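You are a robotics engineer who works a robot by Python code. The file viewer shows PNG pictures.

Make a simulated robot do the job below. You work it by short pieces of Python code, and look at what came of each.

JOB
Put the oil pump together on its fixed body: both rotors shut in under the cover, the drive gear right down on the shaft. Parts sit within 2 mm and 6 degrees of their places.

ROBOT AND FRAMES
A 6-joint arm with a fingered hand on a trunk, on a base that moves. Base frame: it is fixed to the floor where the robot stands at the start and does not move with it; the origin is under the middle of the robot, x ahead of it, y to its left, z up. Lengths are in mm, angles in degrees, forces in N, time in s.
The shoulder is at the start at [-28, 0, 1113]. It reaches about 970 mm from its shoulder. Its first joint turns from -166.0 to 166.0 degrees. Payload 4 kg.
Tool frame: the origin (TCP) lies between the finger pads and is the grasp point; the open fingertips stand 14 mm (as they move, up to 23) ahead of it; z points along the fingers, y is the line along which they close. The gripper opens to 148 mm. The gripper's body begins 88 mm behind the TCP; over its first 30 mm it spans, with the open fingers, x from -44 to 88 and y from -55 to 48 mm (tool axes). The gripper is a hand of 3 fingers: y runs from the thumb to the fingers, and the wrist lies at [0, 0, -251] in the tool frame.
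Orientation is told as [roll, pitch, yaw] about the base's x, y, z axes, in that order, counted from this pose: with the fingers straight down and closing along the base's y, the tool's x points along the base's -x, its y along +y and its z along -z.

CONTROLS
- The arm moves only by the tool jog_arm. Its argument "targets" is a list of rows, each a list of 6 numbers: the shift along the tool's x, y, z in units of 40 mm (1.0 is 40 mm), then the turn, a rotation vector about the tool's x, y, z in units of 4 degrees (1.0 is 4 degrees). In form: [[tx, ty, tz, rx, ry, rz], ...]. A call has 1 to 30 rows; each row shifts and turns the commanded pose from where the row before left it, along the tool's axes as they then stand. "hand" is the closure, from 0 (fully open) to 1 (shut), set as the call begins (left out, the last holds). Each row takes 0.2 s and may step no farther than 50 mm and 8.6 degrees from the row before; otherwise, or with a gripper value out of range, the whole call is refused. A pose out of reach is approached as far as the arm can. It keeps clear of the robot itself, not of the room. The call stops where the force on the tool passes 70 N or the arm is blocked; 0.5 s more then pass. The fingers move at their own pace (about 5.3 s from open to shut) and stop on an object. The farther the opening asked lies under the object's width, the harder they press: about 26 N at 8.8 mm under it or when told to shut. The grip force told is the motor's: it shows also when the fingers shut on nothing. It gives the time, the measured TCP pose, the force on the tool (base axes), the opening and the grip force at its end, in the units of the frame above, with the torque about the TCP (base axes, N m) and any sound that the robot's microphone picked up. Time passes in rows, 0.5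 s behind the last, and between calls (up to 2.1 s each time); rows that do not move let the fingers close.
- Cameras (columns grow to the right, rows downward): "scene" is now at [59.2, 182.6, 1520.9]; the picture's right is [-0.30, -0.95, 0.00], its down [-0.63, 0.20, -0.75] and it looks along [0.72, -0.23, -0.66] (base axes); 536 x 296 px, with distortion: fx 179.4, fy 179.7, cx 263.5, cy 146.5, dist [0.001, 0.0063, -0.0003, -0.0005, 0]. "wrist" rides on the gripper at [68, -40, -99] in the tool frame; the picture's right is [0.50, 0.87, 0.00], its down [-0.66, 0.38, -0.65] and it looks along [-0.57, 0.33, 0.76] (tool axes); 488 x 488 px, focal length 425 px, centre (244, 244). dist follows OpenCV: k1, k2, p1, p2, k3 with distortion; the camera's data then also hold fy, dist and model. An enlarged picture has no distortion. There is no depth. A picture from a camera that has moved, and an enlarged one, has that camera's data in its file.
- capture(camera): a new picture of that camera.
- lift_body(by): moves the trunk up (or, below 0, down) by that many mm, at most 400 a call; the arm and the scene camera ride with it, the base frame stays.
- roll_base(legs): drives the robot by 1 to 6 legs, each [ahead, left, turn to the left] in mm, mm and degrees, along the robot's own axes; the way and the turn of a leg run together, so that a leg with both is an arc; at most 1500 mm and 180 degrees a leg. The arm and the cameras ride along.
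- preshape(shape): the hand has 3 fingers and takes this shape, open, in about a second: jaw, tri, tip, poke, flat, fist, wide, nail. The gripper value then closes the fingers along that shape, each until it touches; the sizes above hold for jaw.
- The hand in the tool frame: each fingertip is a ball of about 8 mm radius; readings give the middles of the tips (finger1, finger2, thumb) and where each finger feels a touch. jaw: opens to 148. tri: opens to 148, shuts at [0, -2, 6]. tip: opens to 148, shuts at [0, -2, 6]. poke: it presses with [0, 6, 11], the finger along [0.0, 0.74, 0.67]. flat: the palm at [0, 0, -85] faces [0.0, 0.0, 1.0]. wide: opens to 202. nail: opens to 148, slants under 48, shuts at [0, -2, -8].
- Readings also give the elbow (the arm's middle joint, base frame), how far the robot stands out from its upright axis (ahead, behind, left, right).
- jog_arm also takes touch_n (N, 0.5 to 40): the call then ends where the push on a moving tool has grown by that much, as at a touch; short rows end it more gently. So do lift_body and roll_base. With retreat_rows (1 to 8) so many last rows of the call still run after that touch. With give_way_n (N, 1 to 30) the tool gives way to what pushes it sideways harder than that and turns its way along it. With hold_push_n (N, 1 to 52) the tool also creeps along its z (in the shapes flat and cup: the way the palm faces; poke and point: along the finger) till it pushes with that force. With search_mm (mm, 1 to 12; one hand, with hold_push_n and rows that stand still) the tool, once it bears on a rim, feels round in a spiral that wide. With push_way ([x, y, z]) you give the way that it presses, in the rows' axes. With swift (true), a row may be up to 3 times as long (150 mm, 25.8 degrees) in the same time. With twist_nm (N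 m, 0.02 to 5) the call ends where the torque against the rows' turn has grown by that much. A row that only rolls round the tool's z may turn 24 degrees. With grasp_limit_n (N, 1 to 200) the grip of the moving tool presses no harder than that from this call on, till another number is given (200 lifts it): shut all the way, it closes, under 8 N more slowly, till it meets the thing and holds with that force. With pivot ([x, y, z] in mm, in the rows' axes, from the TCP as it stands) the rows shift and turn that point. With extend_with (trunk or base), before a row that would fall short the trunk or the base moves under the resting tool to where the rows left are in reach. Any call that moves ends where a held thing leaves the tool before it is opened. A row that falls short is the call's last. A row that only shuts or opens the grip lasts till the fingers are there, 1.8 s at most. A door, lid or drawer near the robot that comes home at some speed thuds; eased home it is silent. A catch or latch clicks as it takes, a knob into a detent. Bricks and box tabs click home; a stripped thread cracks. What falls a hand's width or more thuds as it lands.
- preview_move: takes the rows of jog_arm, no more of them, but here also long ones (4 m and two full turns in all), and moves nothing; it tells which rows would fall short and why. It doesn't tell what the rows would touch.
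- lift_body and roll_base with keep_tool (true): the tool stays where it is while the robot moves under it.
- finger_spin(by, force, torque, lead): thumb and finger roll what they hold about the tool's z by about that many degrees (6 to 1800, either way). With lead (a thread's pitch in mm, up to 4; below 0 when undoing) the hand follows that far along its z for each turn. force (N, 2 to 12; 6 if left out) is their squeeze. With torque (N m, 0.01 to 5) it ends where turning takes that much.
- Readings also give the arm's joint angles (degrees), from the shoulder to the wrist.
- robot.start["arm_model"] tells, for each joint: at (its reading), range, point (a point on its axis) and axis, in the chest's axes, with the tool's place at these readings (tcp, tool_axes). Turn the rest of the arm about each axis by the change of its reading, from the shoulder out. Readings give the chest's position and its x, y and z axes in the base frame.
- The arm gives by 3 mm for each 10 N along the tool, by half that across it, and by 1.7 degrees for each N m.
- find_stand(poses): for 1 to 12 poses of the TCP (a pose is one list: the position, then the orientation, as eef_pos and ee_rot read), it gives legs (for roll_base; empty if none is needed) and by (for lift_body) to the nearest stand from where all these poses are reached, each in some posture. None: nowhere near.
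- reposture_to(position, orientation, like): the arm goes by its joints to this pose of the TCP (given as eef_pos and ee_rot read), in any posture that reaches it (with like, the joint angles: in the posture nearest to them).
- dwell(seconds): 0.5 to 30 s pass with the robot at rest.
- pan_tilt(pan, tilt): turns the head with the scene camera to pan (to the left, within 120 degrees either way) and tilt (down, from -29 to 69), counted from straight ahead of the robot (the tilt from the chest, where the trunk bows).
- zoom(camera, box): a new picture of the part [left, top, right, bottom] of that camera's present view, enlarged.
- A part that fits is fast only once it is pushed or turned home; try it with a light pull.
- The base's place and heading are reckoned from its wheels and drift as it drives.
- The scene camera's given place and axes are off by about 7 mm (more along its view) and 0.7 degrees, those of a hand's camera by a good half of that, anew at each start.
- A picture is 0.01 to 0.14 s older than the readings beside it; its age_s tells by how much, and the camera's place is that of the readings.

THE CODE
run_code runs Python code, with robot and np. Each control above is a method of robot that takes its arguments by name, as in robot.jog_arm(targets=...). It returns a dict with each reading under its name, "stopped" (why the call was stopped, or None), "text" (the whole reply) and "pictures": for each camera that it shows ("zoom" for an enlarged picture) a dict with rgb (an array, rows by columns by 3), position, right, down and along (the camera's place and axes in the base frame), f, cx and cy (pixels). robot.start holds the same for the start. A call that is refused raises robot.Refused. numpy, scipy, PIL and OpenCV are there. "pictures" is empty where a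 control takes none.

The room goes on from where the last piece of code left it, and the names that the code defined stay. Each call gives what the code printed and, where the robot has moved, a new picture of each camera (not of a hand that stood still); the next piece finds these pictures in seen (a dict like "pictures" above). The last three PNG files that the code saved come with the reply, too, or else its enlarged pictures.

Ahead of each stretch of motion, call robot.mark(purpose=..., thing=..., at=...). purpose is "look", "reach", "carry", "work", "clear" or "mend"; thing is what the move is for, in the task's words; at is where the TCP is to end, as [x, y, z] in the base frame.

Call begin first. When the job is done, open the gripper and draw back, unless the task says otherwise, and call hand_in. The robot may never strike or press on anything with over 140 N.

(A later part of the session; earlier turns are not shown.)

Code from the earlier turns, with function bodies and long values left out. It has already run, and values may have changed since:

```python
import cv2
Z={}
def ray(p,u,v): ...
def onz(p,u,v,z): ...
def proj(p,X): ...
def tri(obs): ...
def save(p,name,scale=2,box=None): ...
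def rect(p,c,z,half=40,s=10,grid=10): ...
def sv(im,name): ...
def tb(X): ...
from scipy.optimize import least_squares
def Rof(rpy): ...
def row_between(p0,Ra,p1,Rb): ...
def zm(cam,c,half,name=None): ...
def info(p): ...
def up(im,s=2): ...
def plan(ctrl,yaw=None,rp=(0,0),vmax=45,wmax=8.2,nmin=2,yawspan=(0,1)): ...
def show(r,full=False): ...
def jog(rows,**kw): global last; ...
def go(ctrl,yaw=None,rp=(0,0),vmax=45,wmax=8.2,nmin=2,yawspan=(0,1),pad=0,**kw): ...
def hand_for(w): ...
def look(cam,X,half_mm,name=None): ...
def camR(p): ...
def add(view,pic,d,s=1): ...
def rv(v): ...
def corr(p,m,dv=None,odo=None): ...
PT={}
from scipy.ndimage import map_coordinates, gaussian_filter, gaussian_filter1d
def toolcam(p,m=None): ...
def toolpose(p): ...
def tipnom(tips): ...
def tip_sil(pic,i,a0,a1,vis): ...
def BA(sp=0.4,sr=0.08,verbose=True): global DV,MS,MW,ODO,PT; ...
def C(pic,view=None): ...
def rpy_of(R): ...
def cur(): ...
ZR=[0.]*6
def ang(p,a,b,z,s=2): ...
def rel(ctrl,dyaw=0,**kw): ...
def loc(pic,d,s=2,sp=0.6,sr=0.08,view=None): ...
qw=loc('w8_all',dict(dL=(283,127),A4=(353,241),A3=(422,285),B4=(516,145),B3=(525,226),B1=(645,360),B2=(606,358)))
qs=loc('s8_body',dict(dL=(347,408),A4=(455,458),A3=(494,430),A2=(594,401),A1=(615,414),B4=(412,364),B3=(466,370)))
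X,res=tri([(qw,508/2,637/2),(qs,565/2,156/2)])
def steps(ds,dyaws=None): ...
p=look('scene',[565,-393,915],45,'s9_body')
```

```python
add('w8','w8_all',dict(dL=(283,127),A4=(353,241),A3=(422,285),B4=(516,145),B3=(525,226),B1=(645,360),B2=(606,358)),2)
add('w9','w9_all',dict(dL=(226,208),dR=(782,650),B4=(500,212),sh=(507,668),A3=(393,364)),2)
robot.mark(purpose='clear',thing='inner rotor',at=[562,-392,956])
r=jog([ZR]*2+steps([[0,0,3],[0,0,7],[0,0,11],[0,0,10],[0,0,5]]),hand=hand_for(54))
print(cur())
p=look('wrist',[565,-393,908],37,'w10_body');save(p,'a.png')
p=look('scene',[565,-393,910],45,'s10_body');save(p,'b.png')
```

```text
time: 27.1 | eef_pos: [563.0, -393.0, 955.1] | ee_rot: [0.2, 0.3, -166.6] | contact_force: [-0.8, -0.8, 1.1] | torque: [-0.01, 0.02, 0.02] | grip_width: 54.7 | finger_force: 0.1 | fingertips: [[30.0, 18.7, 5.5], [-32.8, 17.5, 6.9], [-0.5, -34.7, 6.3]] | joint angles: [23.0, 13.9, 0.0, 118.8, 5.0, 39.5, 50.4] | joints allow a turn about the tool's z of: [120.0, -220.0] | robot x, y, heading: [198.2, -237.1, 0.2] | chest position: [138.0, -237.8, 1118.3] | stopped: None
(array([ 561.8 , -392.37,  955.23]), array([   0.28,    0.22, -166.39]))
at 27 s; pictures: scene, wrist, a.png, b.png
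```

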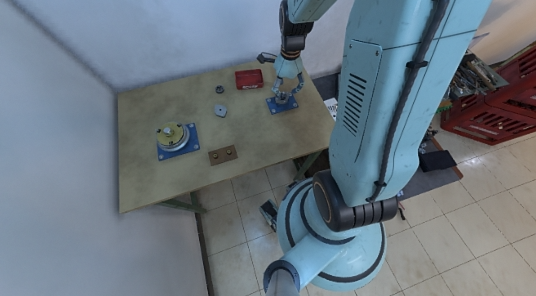

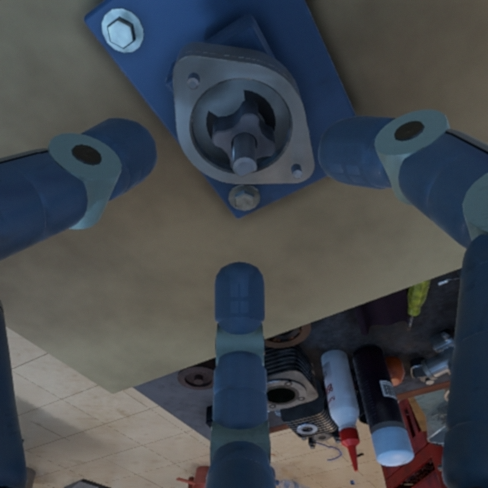

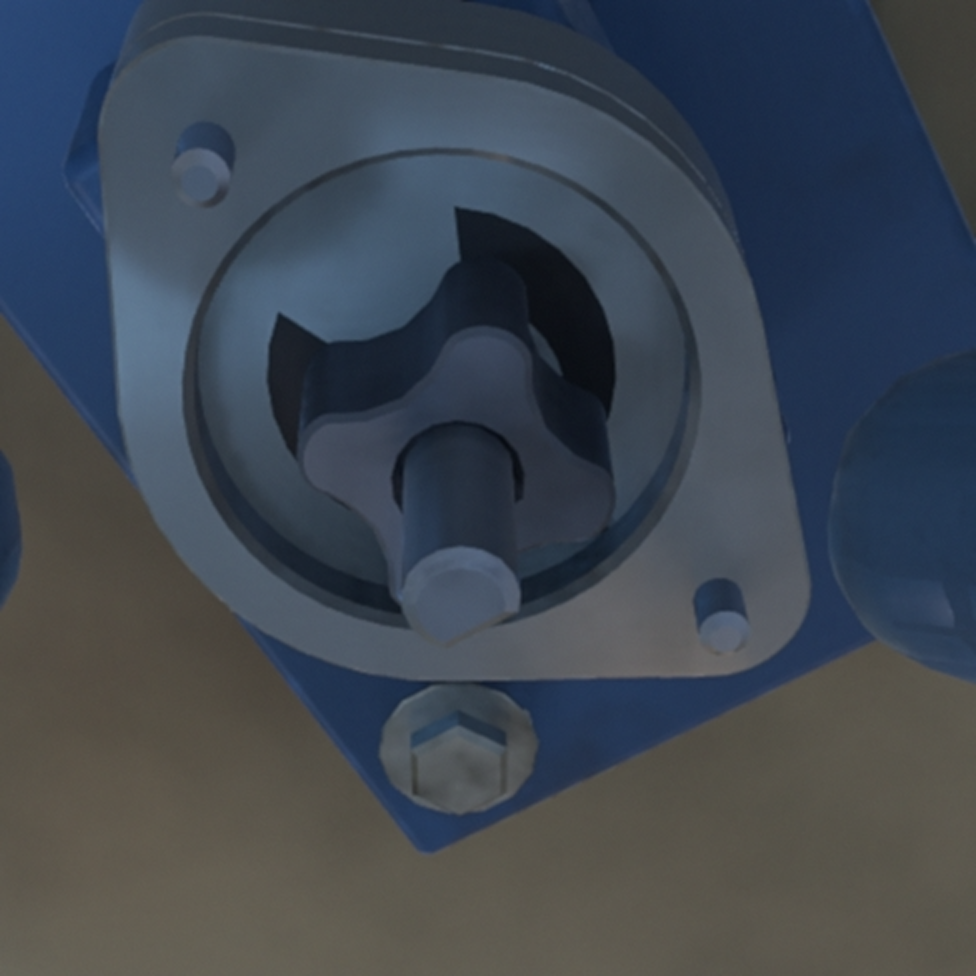

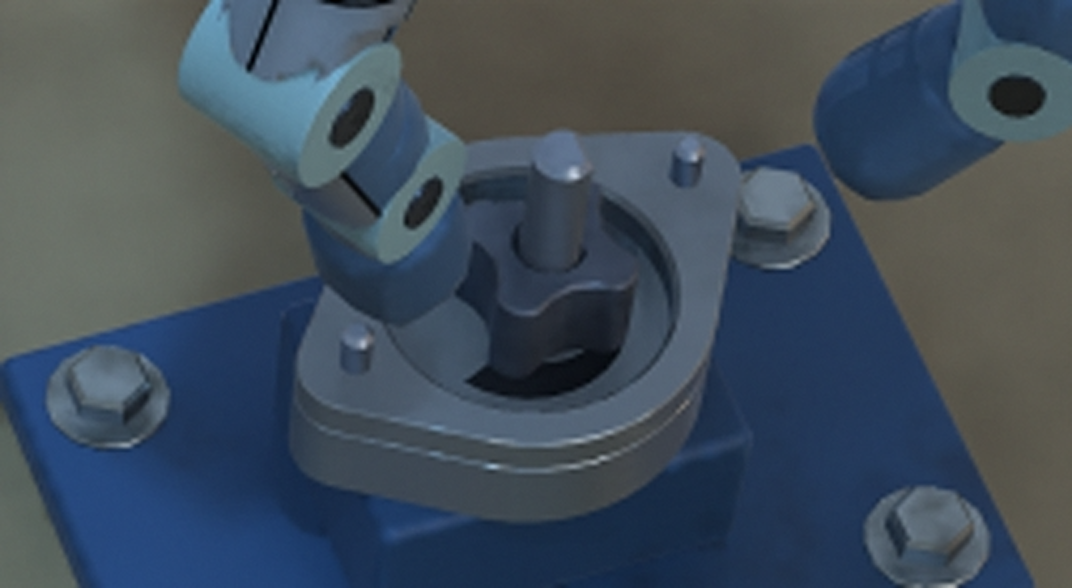

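```python
add('w10','w10_body',dict(dL=(200,184),dR=(724,637),B4=(455,206),A4=(279,312),sh=(460,607),i10=(459,485)),2)
add('s10','s10_body',dict(dL=(358,333),dR=(689,145),sh=(562,149),A4=(466,382),i10=(550,243)),2)
BA(sp=0.55,sr=0.08)
q=C('w10_body')
sv(np.hstack([rect(q,(565,-392),912.3,22,18,5),rect(q,(565,-392),905.2,22,18,5)]),'a.png')
sv(np.hstack([rect(C('w1_outer'),PT['oC'],PT['oC'][2],20,13,5),rect(corr(Z['w_outer'],MW,DV['w0'],ODO),PT['oC'],PT['oC'][2],20,13,5),rect(C('s1_outer'),PT['oC'],PT['oC'][2],20,13,5)]),'b.png')
sv(rect(C('w2_body'),(565,-392),905.2,36,12,5),'c.png')
```

```text
cost 53.23295603394453 n 216 max px 1.6218337405450711 sil rms 0.35911926633879543 dr 0.2372395796772722
MW [ 2.13  2.01  2.18 -0.53 -0.17  0.48] [0.19 0.25 0.39 0.08 0.07 0.08]
MS [-2.77 -1.72  5.11 -0.35  0.24 -0.06] [1.66 1.72 1.34 0.14 0.13 0.09]
odo [-3.85 -2.17  0.35]
s0 [-0.12  0.01  0.03 -0.02 -0.   -0.02]
s1 [ 0.17 -0.06 -0.04 -0.01  0.01  0.02]
s10 [-0.02  0.02 -0.02  0.01 -0.   -0.01]
s7 [-0.02  0.02 -0.03  0.02 -0.01 -0.  ]
w0 [ 0.1  -0.02  0.16  0.07  0.05  0.  ]
w1 [-0.48  0.42  0.   -0.   -0.   -0.03]
w10 [ 0.64 -0.01  0.06 -0.01 -0.02  0.02]
w2 [0.05 0.15 0.23 0.02 0.01 0.06]
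w3 [-0.38 -1.34 -0.34 -0.06 -0.   -0.06]
w4 [-0.41 -0.4   0.39  0.02 -0.07 -0.01]
w7 [ 0.39  0.52 -0.57  0.05 -0.01 -0.01]
w8 [ 0.12  0.03  0.15 -0.01 -0.   -0.  ]
w9 [-0.04  0.67 -0.02  0.02  0.01 -0.  ]
A1 [ 554.69 -399.91  900.38] [0.31 0.26 0.52]
A2 [ 557.7  -399.    900.66] [0.31 0.26 0.52]
A3 [ 561.69 -385.58  900.44] [0.25 0.24 0.48]
A4 [ 560.72 -378.9   900.41] [0.25 0.24 0.48]
B1 [ 569.54 -404.28  900.48] [0.27 0.26 0.49]
B2 [ 567.41 -401.71  900.55] [0.26 0.25 0.49]
B3 [ 571.15 -388.42  900.21] [0.28 0.29 0.6 ]
B4 [ 575.62 -383.16  900.24] [0.27 0.27 0.6 ]
cC [ 674.08 -162.31  872.44] [0.5  0.44 0.64]
cF [ 699.55 -158.29  872.38] [0.53 0.47 0.68]
cN [ 646.81 -159.    872.41] [0.47 0.43 0.63]
dL [ 568.18 -366.51  911.3 ] [0.25 0.24 0.47]
dR [ 568.17 -419.1   911.16] [0.26 0.26 0.47]
gC [ 686.03 -554.54  868.  ] [0.65 0.42 0.87]
i10 [ 564.46 -393.84  913.31] [0.29 0.31 0.59]
i7 [ 569.31 -389.92  967.28] [0.3  0.31 0.51]
iC [ 489.17 -224.99  872.33] [0.31 0.33 0.52]
oC [ 773.11 -212.41  871.56] [0.63 0.52 0.78]
sh [ 564.6  -393.61  930.59] [0.25 0.24 0.44]
at 27 s; pictures: a.png, b.png, c.png
```

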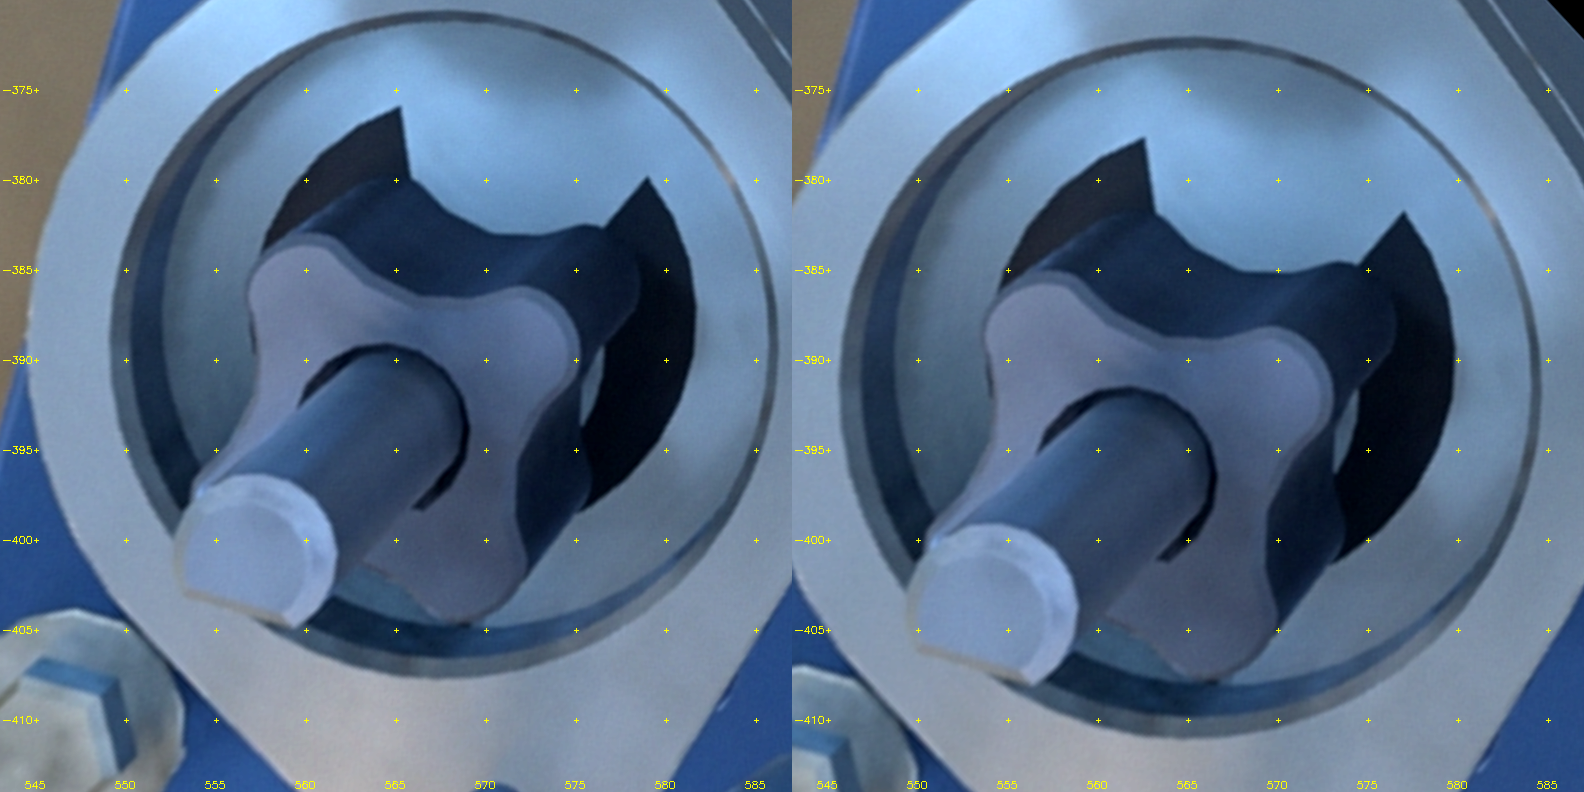

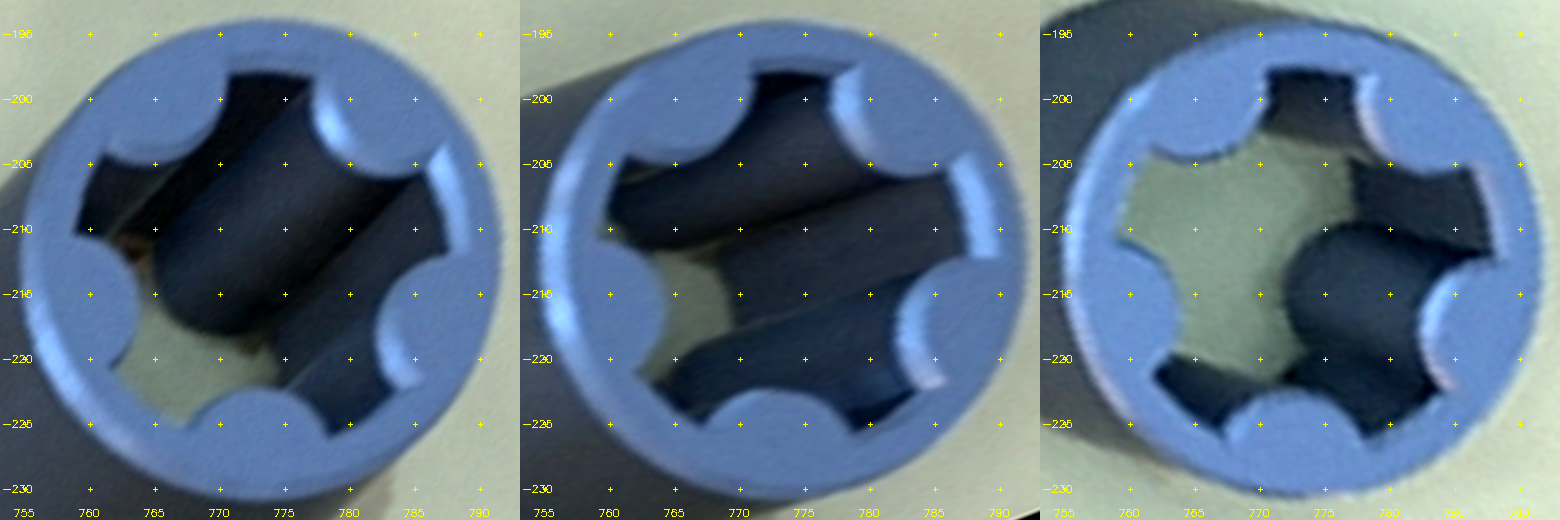

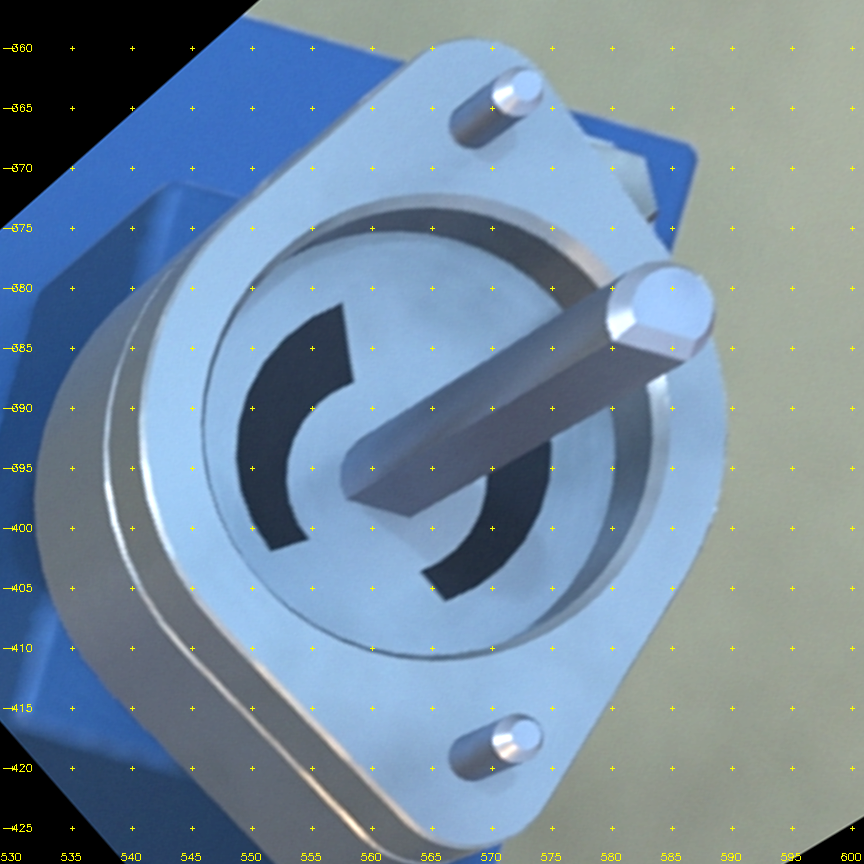

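```python
robot.mark(purpose='reach',thing='outer rotor',at=[773.2,-212.4,876])
r=go([[700,-275,985],[773.2,-212.4,960],[773.2,-212.4,935],[773.2,-212.4,881]],yaw=-142.3,vmax=32)
print(cur())
p=zm('wrist',(244,205),100,'w11_all');save(p,'a.png')
p=look('scene',PT['oC'],45,'s11_outer');save(p,'b.png')
sv(rect(C('w11_all'),PT['oC'],872.3,22,18,5),'c.png')
```

```text
time: 30.0 | eef_pos: [772.5, -212.4, 880.2] | ee_rot: [-0.3, -0.3, -142.3] | contact_force: [-0.4, -0.3, -0.3] | torque: [0.02, -0.01, 0.0] | grip_width: 54.7 | finger_force: 0.0 | fingertips: [[30.0, 18.7, 5.5], [-32.8, 17.5, 6.9], [-0.5, -34.7, 6.3]] | joint angles: [-1.7, 42.7, 0.0, 78.0, -0.2, 51.5, 54.7] | joints allow a turn about the tool's z of: [110.0, -220.0] | robot x, y, heading: [198.2, -237.1, 0.2] | chest position: [138.2, -237.8, 1118.3] | stopped: None
(array([ 771.61, -211.72,  880.47]), array([  -0.37,   -0.35, -142.34]))
at 30 s; pictures: scene, wrist, a.png, b.png, c.png
```

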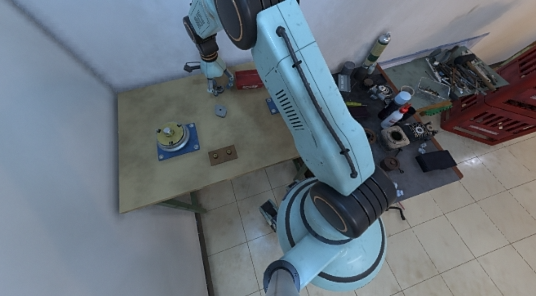

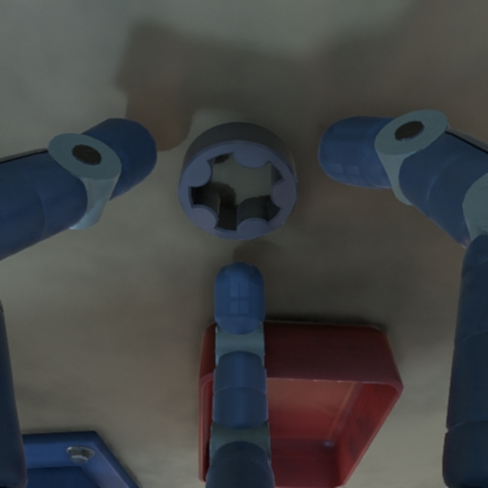

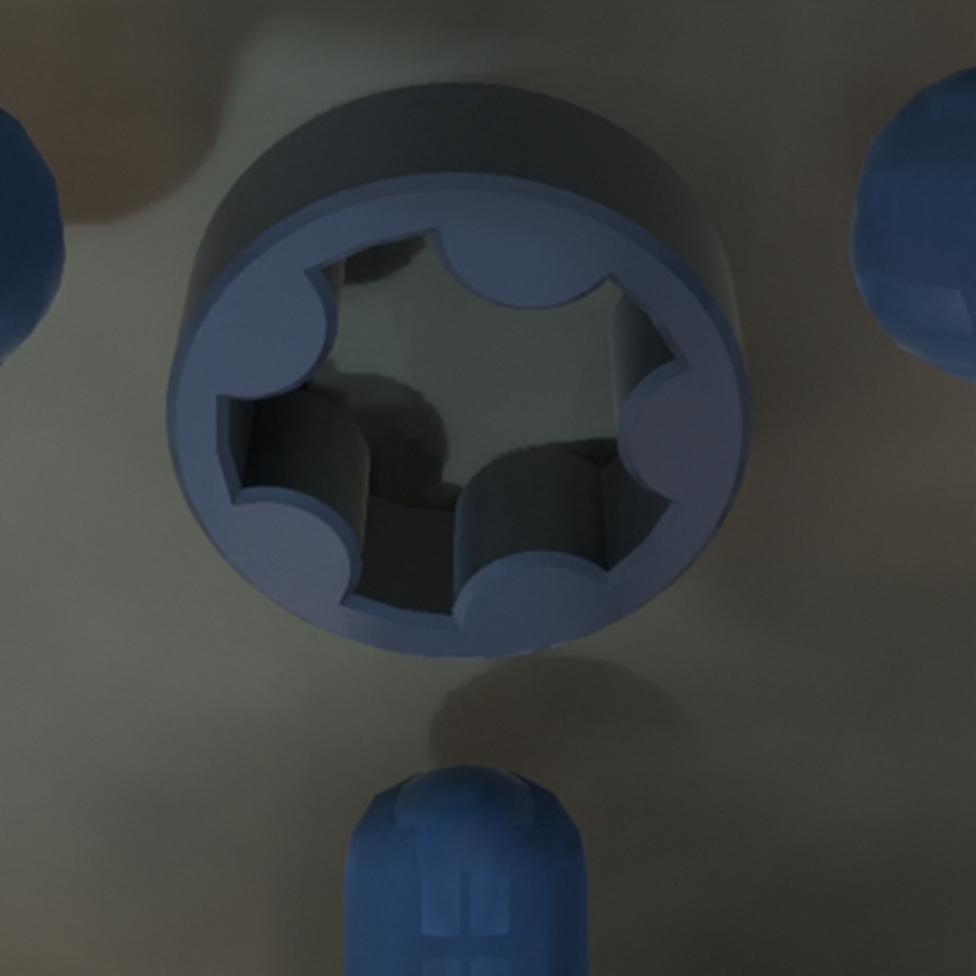

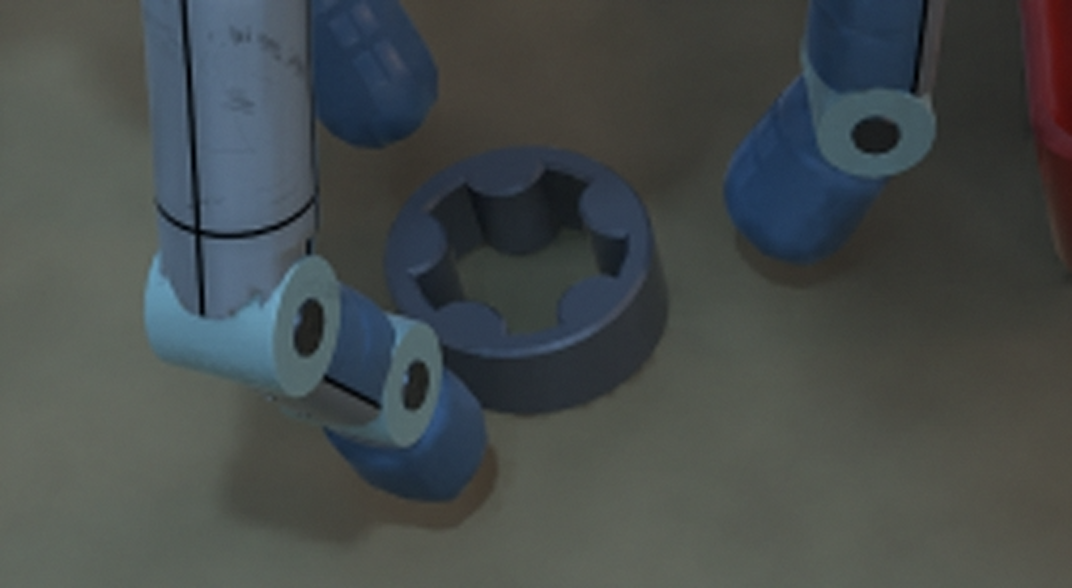

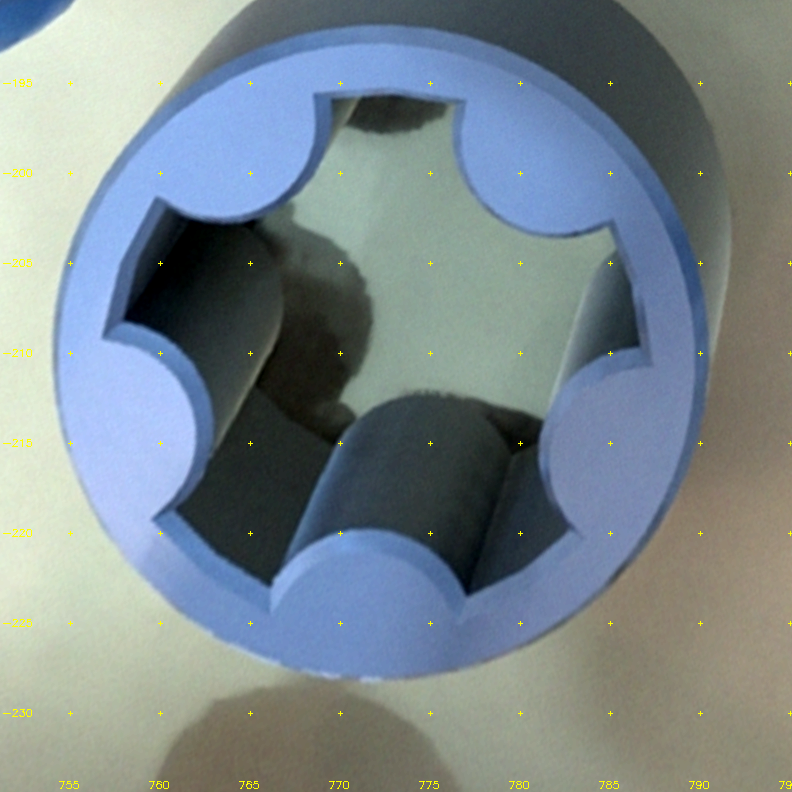

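```python
r=jog(steps([[0.2,0.8,-2.8],[0,0,-1.9]],[[0.35,0.33,0]])+[ZR]*3,hand=1.0,grasp_limit_n=15)
print(cur())
p=zm('wrist',(244,205),100,'w12_all');save(p,'a.png')
```

```text
time: 31.4 | eef_pos: [772.1, -212.1, 877.2] | ee_rot: [-0.9, 0.0, -142.4] | contact_force: [1.3, 0.1, 0.0] | mean force: [-0.53, 0.22, 0.04] | torque: [0.02, -0.02, 0.02] | grip_width: 32.4 | finger_force: 10.6 | fingertips: [[22.4, 13.3, 5.7], [-19.2, 11.7, 5.5], [-0.1, -22.9, 5.5]] | touch: [[17.1, 9.5, 4.9], [-15.3, 8.5, 6.2], [0.4, -17.9, 4.9]] | joint angles: [-1.5, 43.1, 0.0, 77.9, 0.7, 51.2, 53.9] | joints allow a turn about the tool's z of: [110.0, -220.0] | robot x, y, heading: [198.2, -237.1, 0.2] | chest position: [138.0, -237.8, 1118.3] | stopped: None
(array([ 772.7 , -211.49,  876.98]), array([  -0.91,   -0.08, -142.35]))
at 31 s; pictures: scene, wrist, a.png
```

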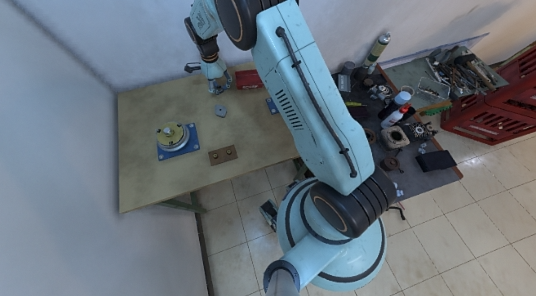

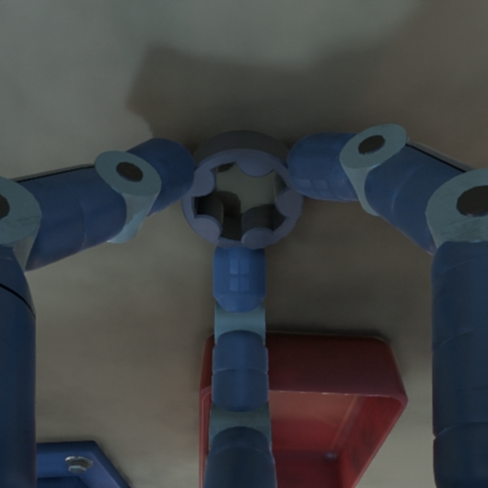

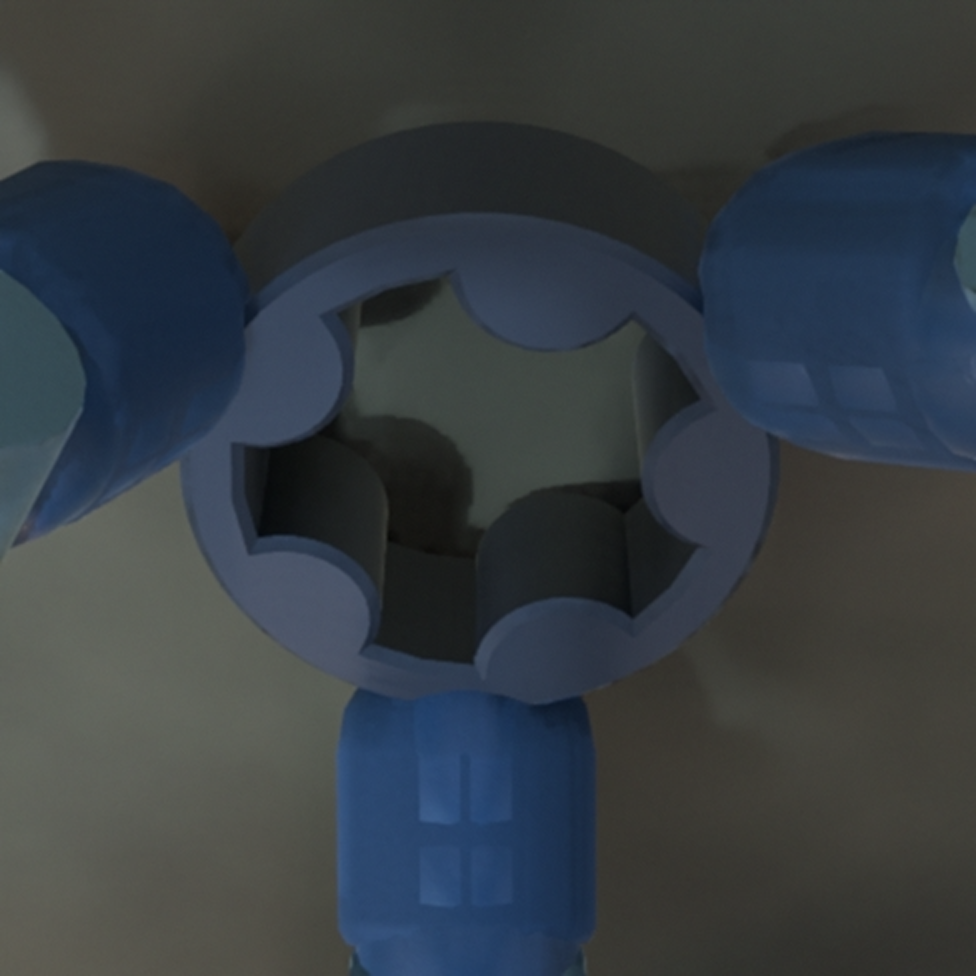

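```python
Rg=Rof(cur()[1])
robot.mark(purpose='carry',thing='outer rotor',at=[565,-391.5,919.5])
r=jog(steps([[0,0,2],[0,0,4],[0,0,5]]))
print(cur())
p=zm('wrist',(244,205),100,'w13_all');save(p,'a.png')
```

```text
time: 32.3 | eef_pos: [772.7, -212.7, 887.9] | ee_rot: [-0.9, 0.1, -142.4] | contact_force: [0.8, 0.1, -0.3] | torque: [0.03, -0.03, -0.03] | grip_width: 32.4 | finger_force: 11.0 | fingertips: [[22.4, 13.3, 5.7], [-19.8, 11.6, 6.3], [-0.1, -22.9, 5.5]] | touch: [[17.6, 11.0, 6.1], [-15.4, 8.3, 6.3], [-0.1, -17.7, 4.7]] | joint angles: [-1.5, 42.2, 0.0, 77.8, 0.7, 52.3, 53.9] | joints allow a turn about the tool's z of: [110.0, -220.0] | robot x, y, heading: [198.2, -237.1, 0.2] | chest position: [138.0, -237.8, 1118.3] | stopped: None
(array([ 773.54, -212.41,  888.58]), array([  -0.92,   -0.  , -142.31]))
at 32 s; pictures: scene, wrist, a.png
```

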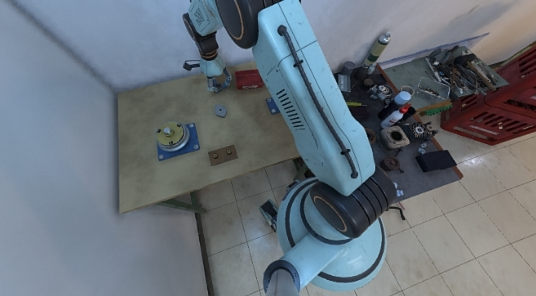

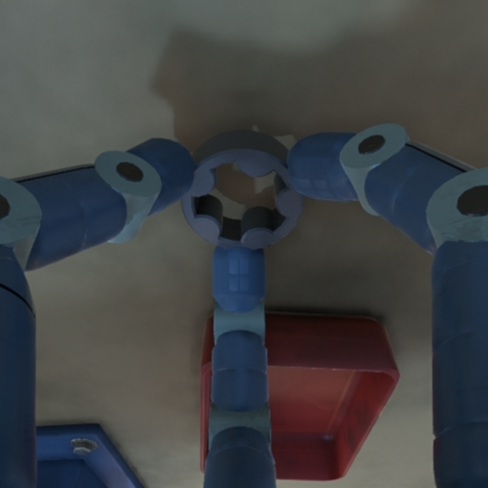

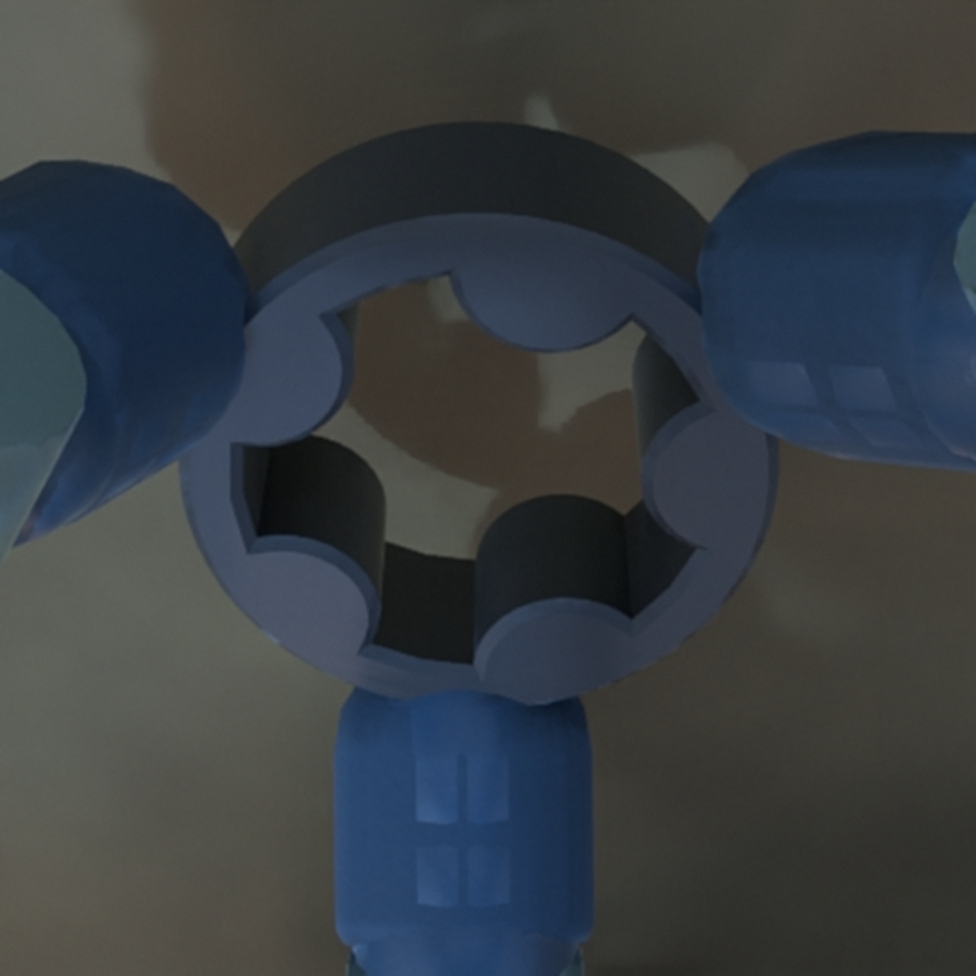

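```python
c11=np.array([(438,227),(612,273),(690,367),(682,502),(609,587),(460,630),(340,604),(233,503),(216,395),(304,270)])/2
c13=np.array([(455,269),(634,314),(714,410),(709,548),(633,634),(482,680),(358,654),(247,554),(230,442),(319,314)])/2
def ring(q,c,z):
    P=np.array([onz(q,u,v,z) for u,v in c]);m=P.mean(0);d=P-m
    a=np.degrees(np.arctan2(d[:,1],d[:,0]));mid=(d[0::2]+d[1::2])/2;t=np.degrees(np.arctan2(mid[:,1],mid[:,0]))
    return m,np.linalg.norm(d,axis=1),(t-254+36)%72-36+254
print(ring(C('w11_all'),c11,872.0));print(ring(C('w12_all'),c13,872.2))
# inner rotor: top-face outline from w3, fitted to w10
def edgefit(im,pts,nrm,rng):
    g=gaussian_filter(im.astype(float),(1.5,1.5,0));t=np.arange(-rng,rng+.01,.25);out=[]
    for p_,n_ in zip(pts,nrm):
        pr=np.stack([map_coordinates(g[...,c],[p_[1]+t*n_[1],p_[0]+t*n_[0]],order=1) for c in range(3)],1)
        d=np.linalg.norm(np.gradient(pr,axis=0),axis=1);out.append((t[d.argmax()],d.max()))
    return np.array(out)
im=rect(C('w10_body'),(564.5,-393.7),912.4,14,30,0)
def draw_inner(im,c,th,s,c0,col=(255,255,0),rr=3.15):
    n=im.shape[0]/2
    for k in range(4):
        a=np.radians(th+90*k);x=c[0]+8.5*np.cos(a);y=c[1]+8.5*np.sin(a)
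        cv2.circle(im,(int(16*((x-c0[0])*s+n)),int(16*(-(y-c0[1])*s+n))),int(16*rr*s),col,1,cv2.LINE_AA,4)
    cv2.circle(im,(int(16*((c[0]-c0[0])*s+n)),int(16*(-(c[1]-c0[1])*s+n))),int(16*4.8*s),col,1,cv2.LINE_AA,4)
draw_inner(im,(564.4,-393.8),31,30,(564.5,-393.7))
im3=rect(C('w3_inner'),PT['iC'],PT['iC'][2],14,30,0);draw_inner(im3,PT['iC']+[.05,.05,0],27.3,30,PT['iC'])
sv(np.hstack([im,im3]),'a.png')
```

```text
(array([ 771.97, -210.62,  872.  ]), array([15.25, 15.27, 15.28, 15.01, 15.19, 15.3 , 15.34, 15.28, 15.34, 15.27]), array([266.68, 267.63, 267.38, 267.35, 267.48]))
(array([ 773.86, -211.66,  872.2 ]), array([15.47, 15.47, 15.35, 15.2 , 15.27, 15.54, 15.54, 15.52, 15.43, 15.43]), array([267.59, 268.39, 268.09, 268.37, 267.91]))
at 32 s; pictures: a.png
```

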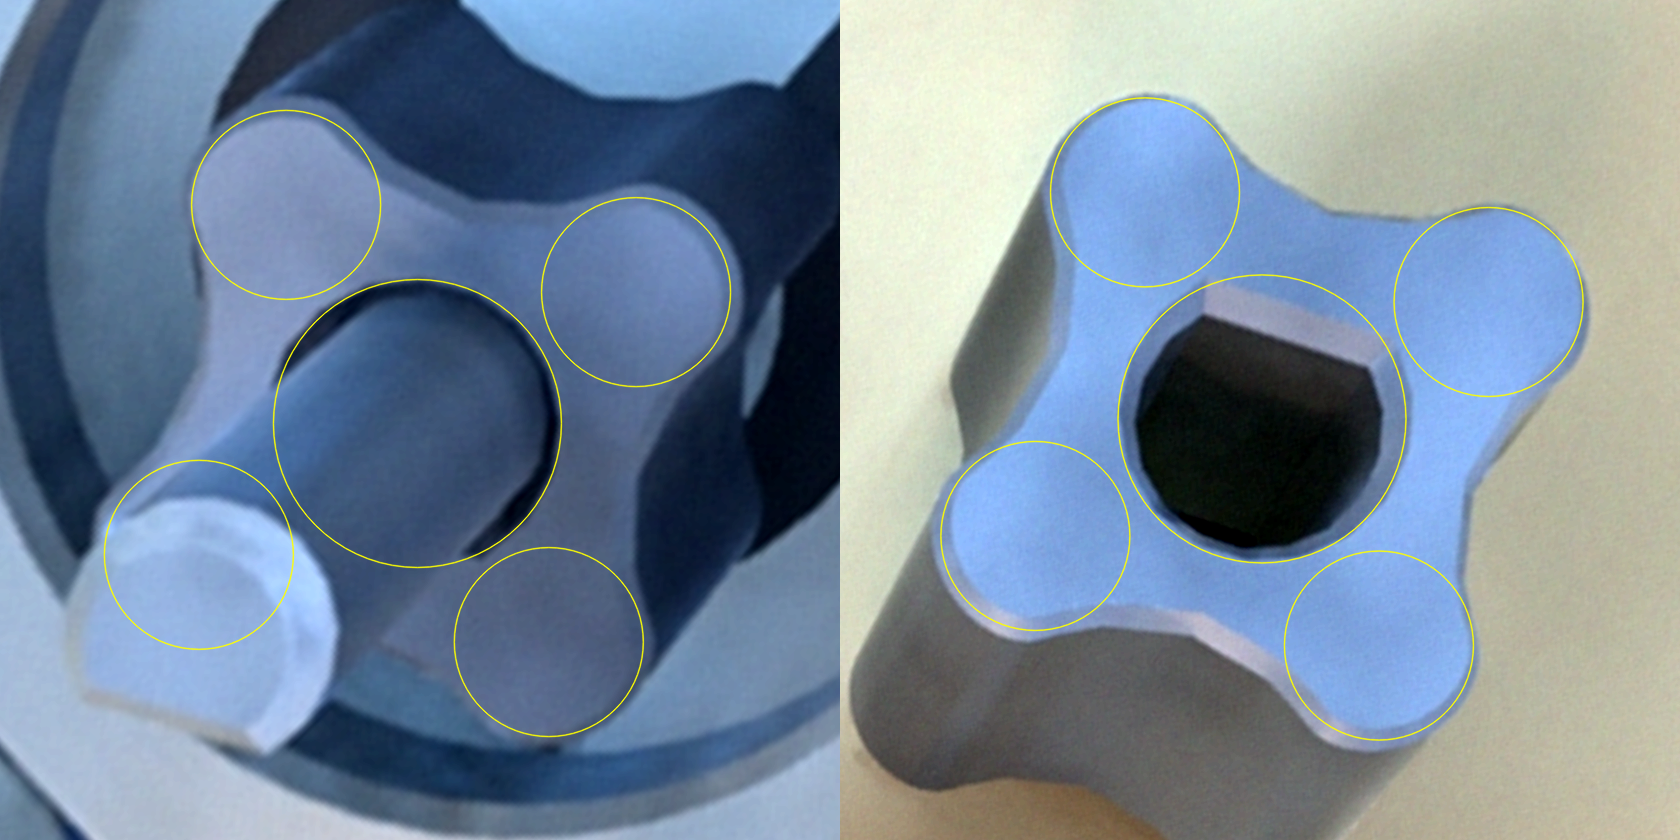

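```python
r=go([[772,-214,960],[700,-275,985],[575,-382,980],[563.9,-391.4,951]],yaw=-155.3,rp=(-1.2,-0.35),vmax=28)
print(cur())
p=zm('wrist',(244,180),110,'w14_all');save(p,'a.png')
p=look('scene',[565,-393,930],55,'s14_body');save(p,'b.png')
```

```text
time: 35.3 | eef_pos: [561.2, -391.3, 951.4] | ee_rot: [-1.1, -0.3, -155.0] | contact_force: [0.1, 0.1, 0.3] | torque: [0.01, 0.0, -0.02] | grip_width: 32.9 | finger_force: 10.1 | fingertips: [[22.2, 12.2, 5.0], [-19.8, 11.6, 6.3], [-0.1, -22.9, 5.5]] | touch: [[16.8, 9.6, 4.3], [-15.0, 8.4, 5.7], [-0.1, -17.9, 4.7]] | joint angles: [23.1, 14.9, 0.0, 118.1, 5.8, 40.7, 38.1] | joints allow a turn about the tool's z of: [130.0, -210.0] | robot x, y, heading: [198.2, -237.1, 0.2] | chest position: [138.1, -237.8, 1118.3] | stopped: None
(array([ 560.4 , -390.38,  951.57]), array([  -1.11,   -0.26, -154.97]))
at 35 s; pictures: scene, wrist, a.png, b.png
```

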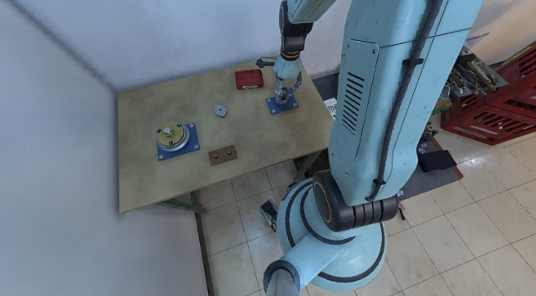

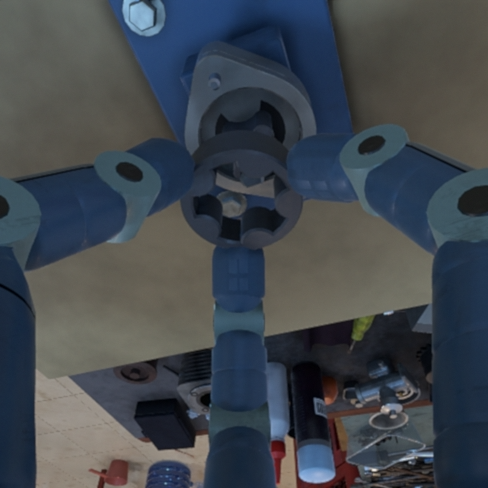

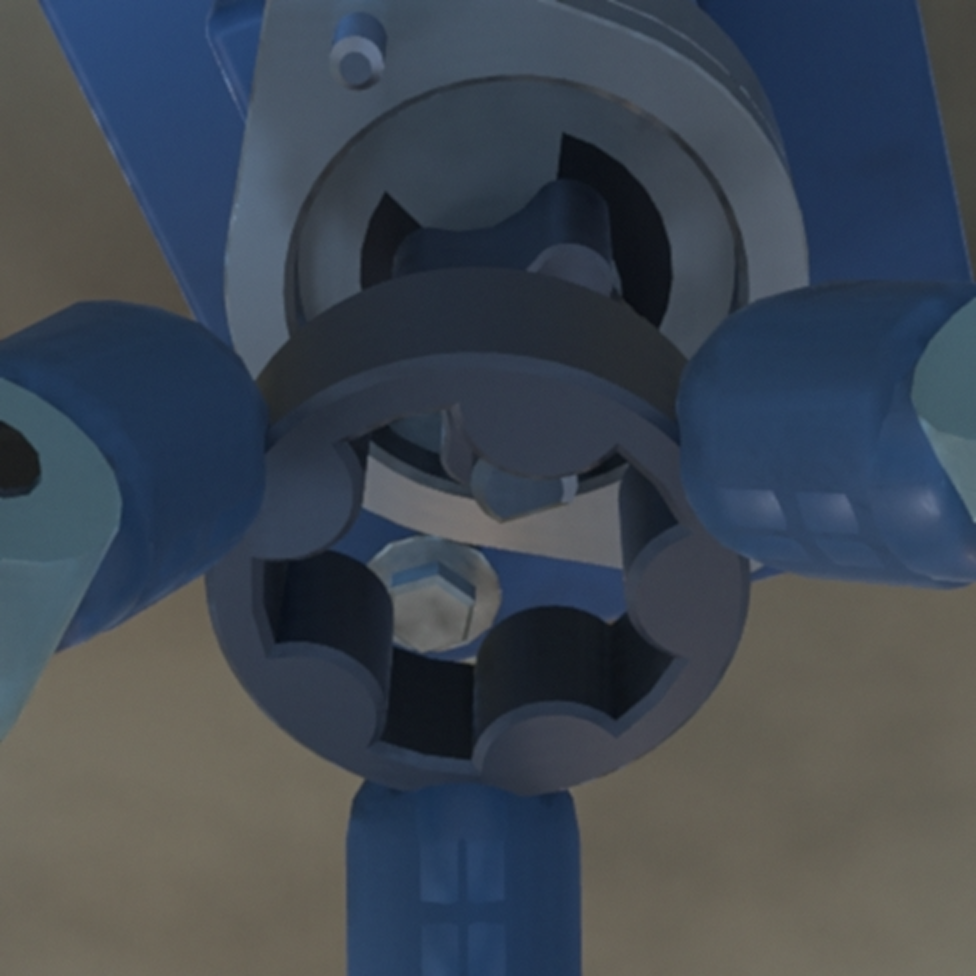

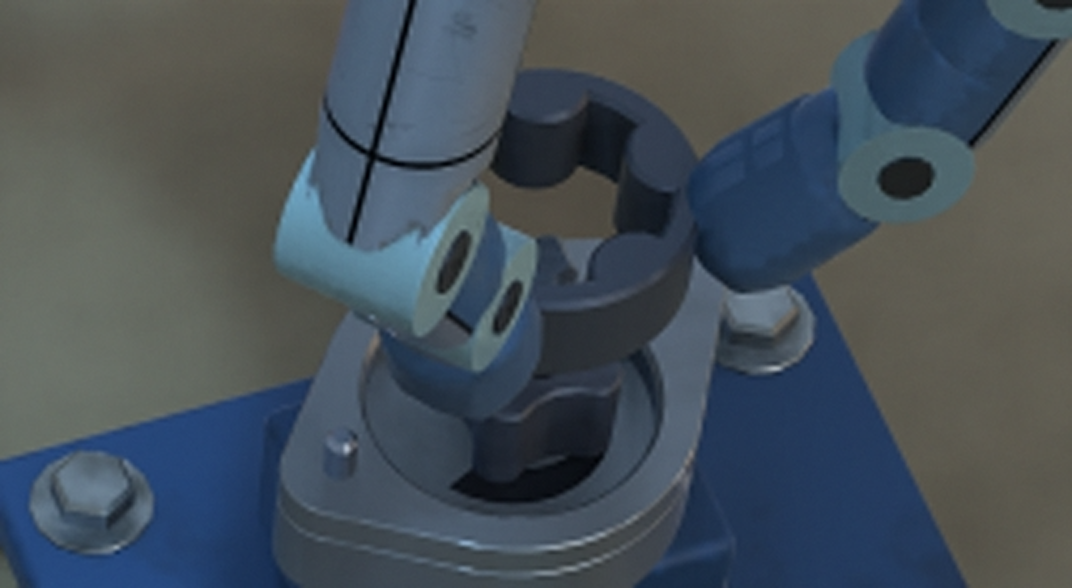

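```python
POCK=np.array([565.2,-391.55,905.2])
def circ(c,r,R=np.eye(3),dz=0,n=180):
    a=np.linspace(0,2*np.pi,n);return np.array(c)+(R@np.stack([r*np.cos(a),r*np.sin(a),np.full(n,float(dz))])).T
def overlay(q,curves,s=2,gain=1.6):
    im=np.clip(up(q['rgb'],s)*gain,0,255).astype(np.uint8)
    for cu,col in curves:
        cv2.polylines(im,[np.round((proj(q,cu)*s-.5)*16).astype(np.int32)],False,col,1,cv2.LINE_AA,4)
    return im
def dcurve(q,cu,uv):
    P=proj(q,cu);out=[]
    for x in uv:
        i=np.linalg.norm((P[:-1]+P[1:])/2-x,axis=1).argmin();t=P[i+1]-P[i];t/=np.linalg.norm(t);d=x-P[i];out.append(t[0]*d[1]-t[1]*d[0])
    return out
def ringfit(qw,cw,qs,far,neartop,nearbot,x0):
    def mod(x):
        R=rv([x[6],x[7],0]);a=np.radians(x[3]+np.array([144-72*k+s*x[5] for k in range(5) for s in (1,-1)]))
        return R,x[:3]+(R@np.stack([x[4]*np.cos(a),x[4]*np.sin(a),0*a])).T
    def f(x):
        R,Cn=mod(x);ro=x[4]*18.25/15.27
        return np.r_[np.ravel([proj(qw,Cn[i])-np.array(c)/2 for i,c in enumerate(cw) if c is not None]),dcurve(qs,circ(x[:3],ro,R,-.7),np.array(far)/2),dcurve(qs,circ(x[:3],ro,R,-.7),np.array(neartop)/2),dcurve(qs,circ(x[:3],ro,R,-11.3),np.array(nearbot)/2),(x[4]-15.27)/0.1,x[6:8]/0.5]
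    o=least_squares(f,np.r_[x0,255,15.27,20.5,0,0],loss='soft_l1');print(o.x,np.abs(o.fun).max());return o.x
qw=loc('w14_all',dict(dL=(356,68),A4=(386,191),B4=(563,131)))
qs=loc('s14_body',dict(dL=(342,437),A4=(450,487)))
x=ringfit(qw,[(455,403),(619,443),(691,531),(688,658),(618,736),None,(367,753),(266,662),(252,560),(331,443)],qs,[(550,68),(620,84),(670,118)],[(575,308),(640,295)],[(560,374),(620,360),(670,322)],[562,-391,947])
print(POCK-x[:3])
R=rv([x[6],x[7],0]);cv=[(circ(x[:3],18.25,R,-.7),(255,255,0)),(circ(x[:3],18.25,R,-11.3),(255,255,0)),(circ(POCK,19.5),(255,0,0))]
sv(overlay(qw,cv),'a.png');sv(overlay(qs,cv,3),'b.png')
```

```text
w14_all dv [ 1.12 -0.06 -0.23 -0.01 -0.05  0.01] max px 0.3806306771976437
s14_body dv [ 0.01  0.04 -0.03  0.01 -0.    0.01] max px 0.33050769708097505
[ 562.53 -390.87  946.74  255.3    15.44   20.19    0.02    0.33] 1.781416505911743
[  2.67  -0.68 -41.54]
at 35 s; pictures: a.png, b.png
```

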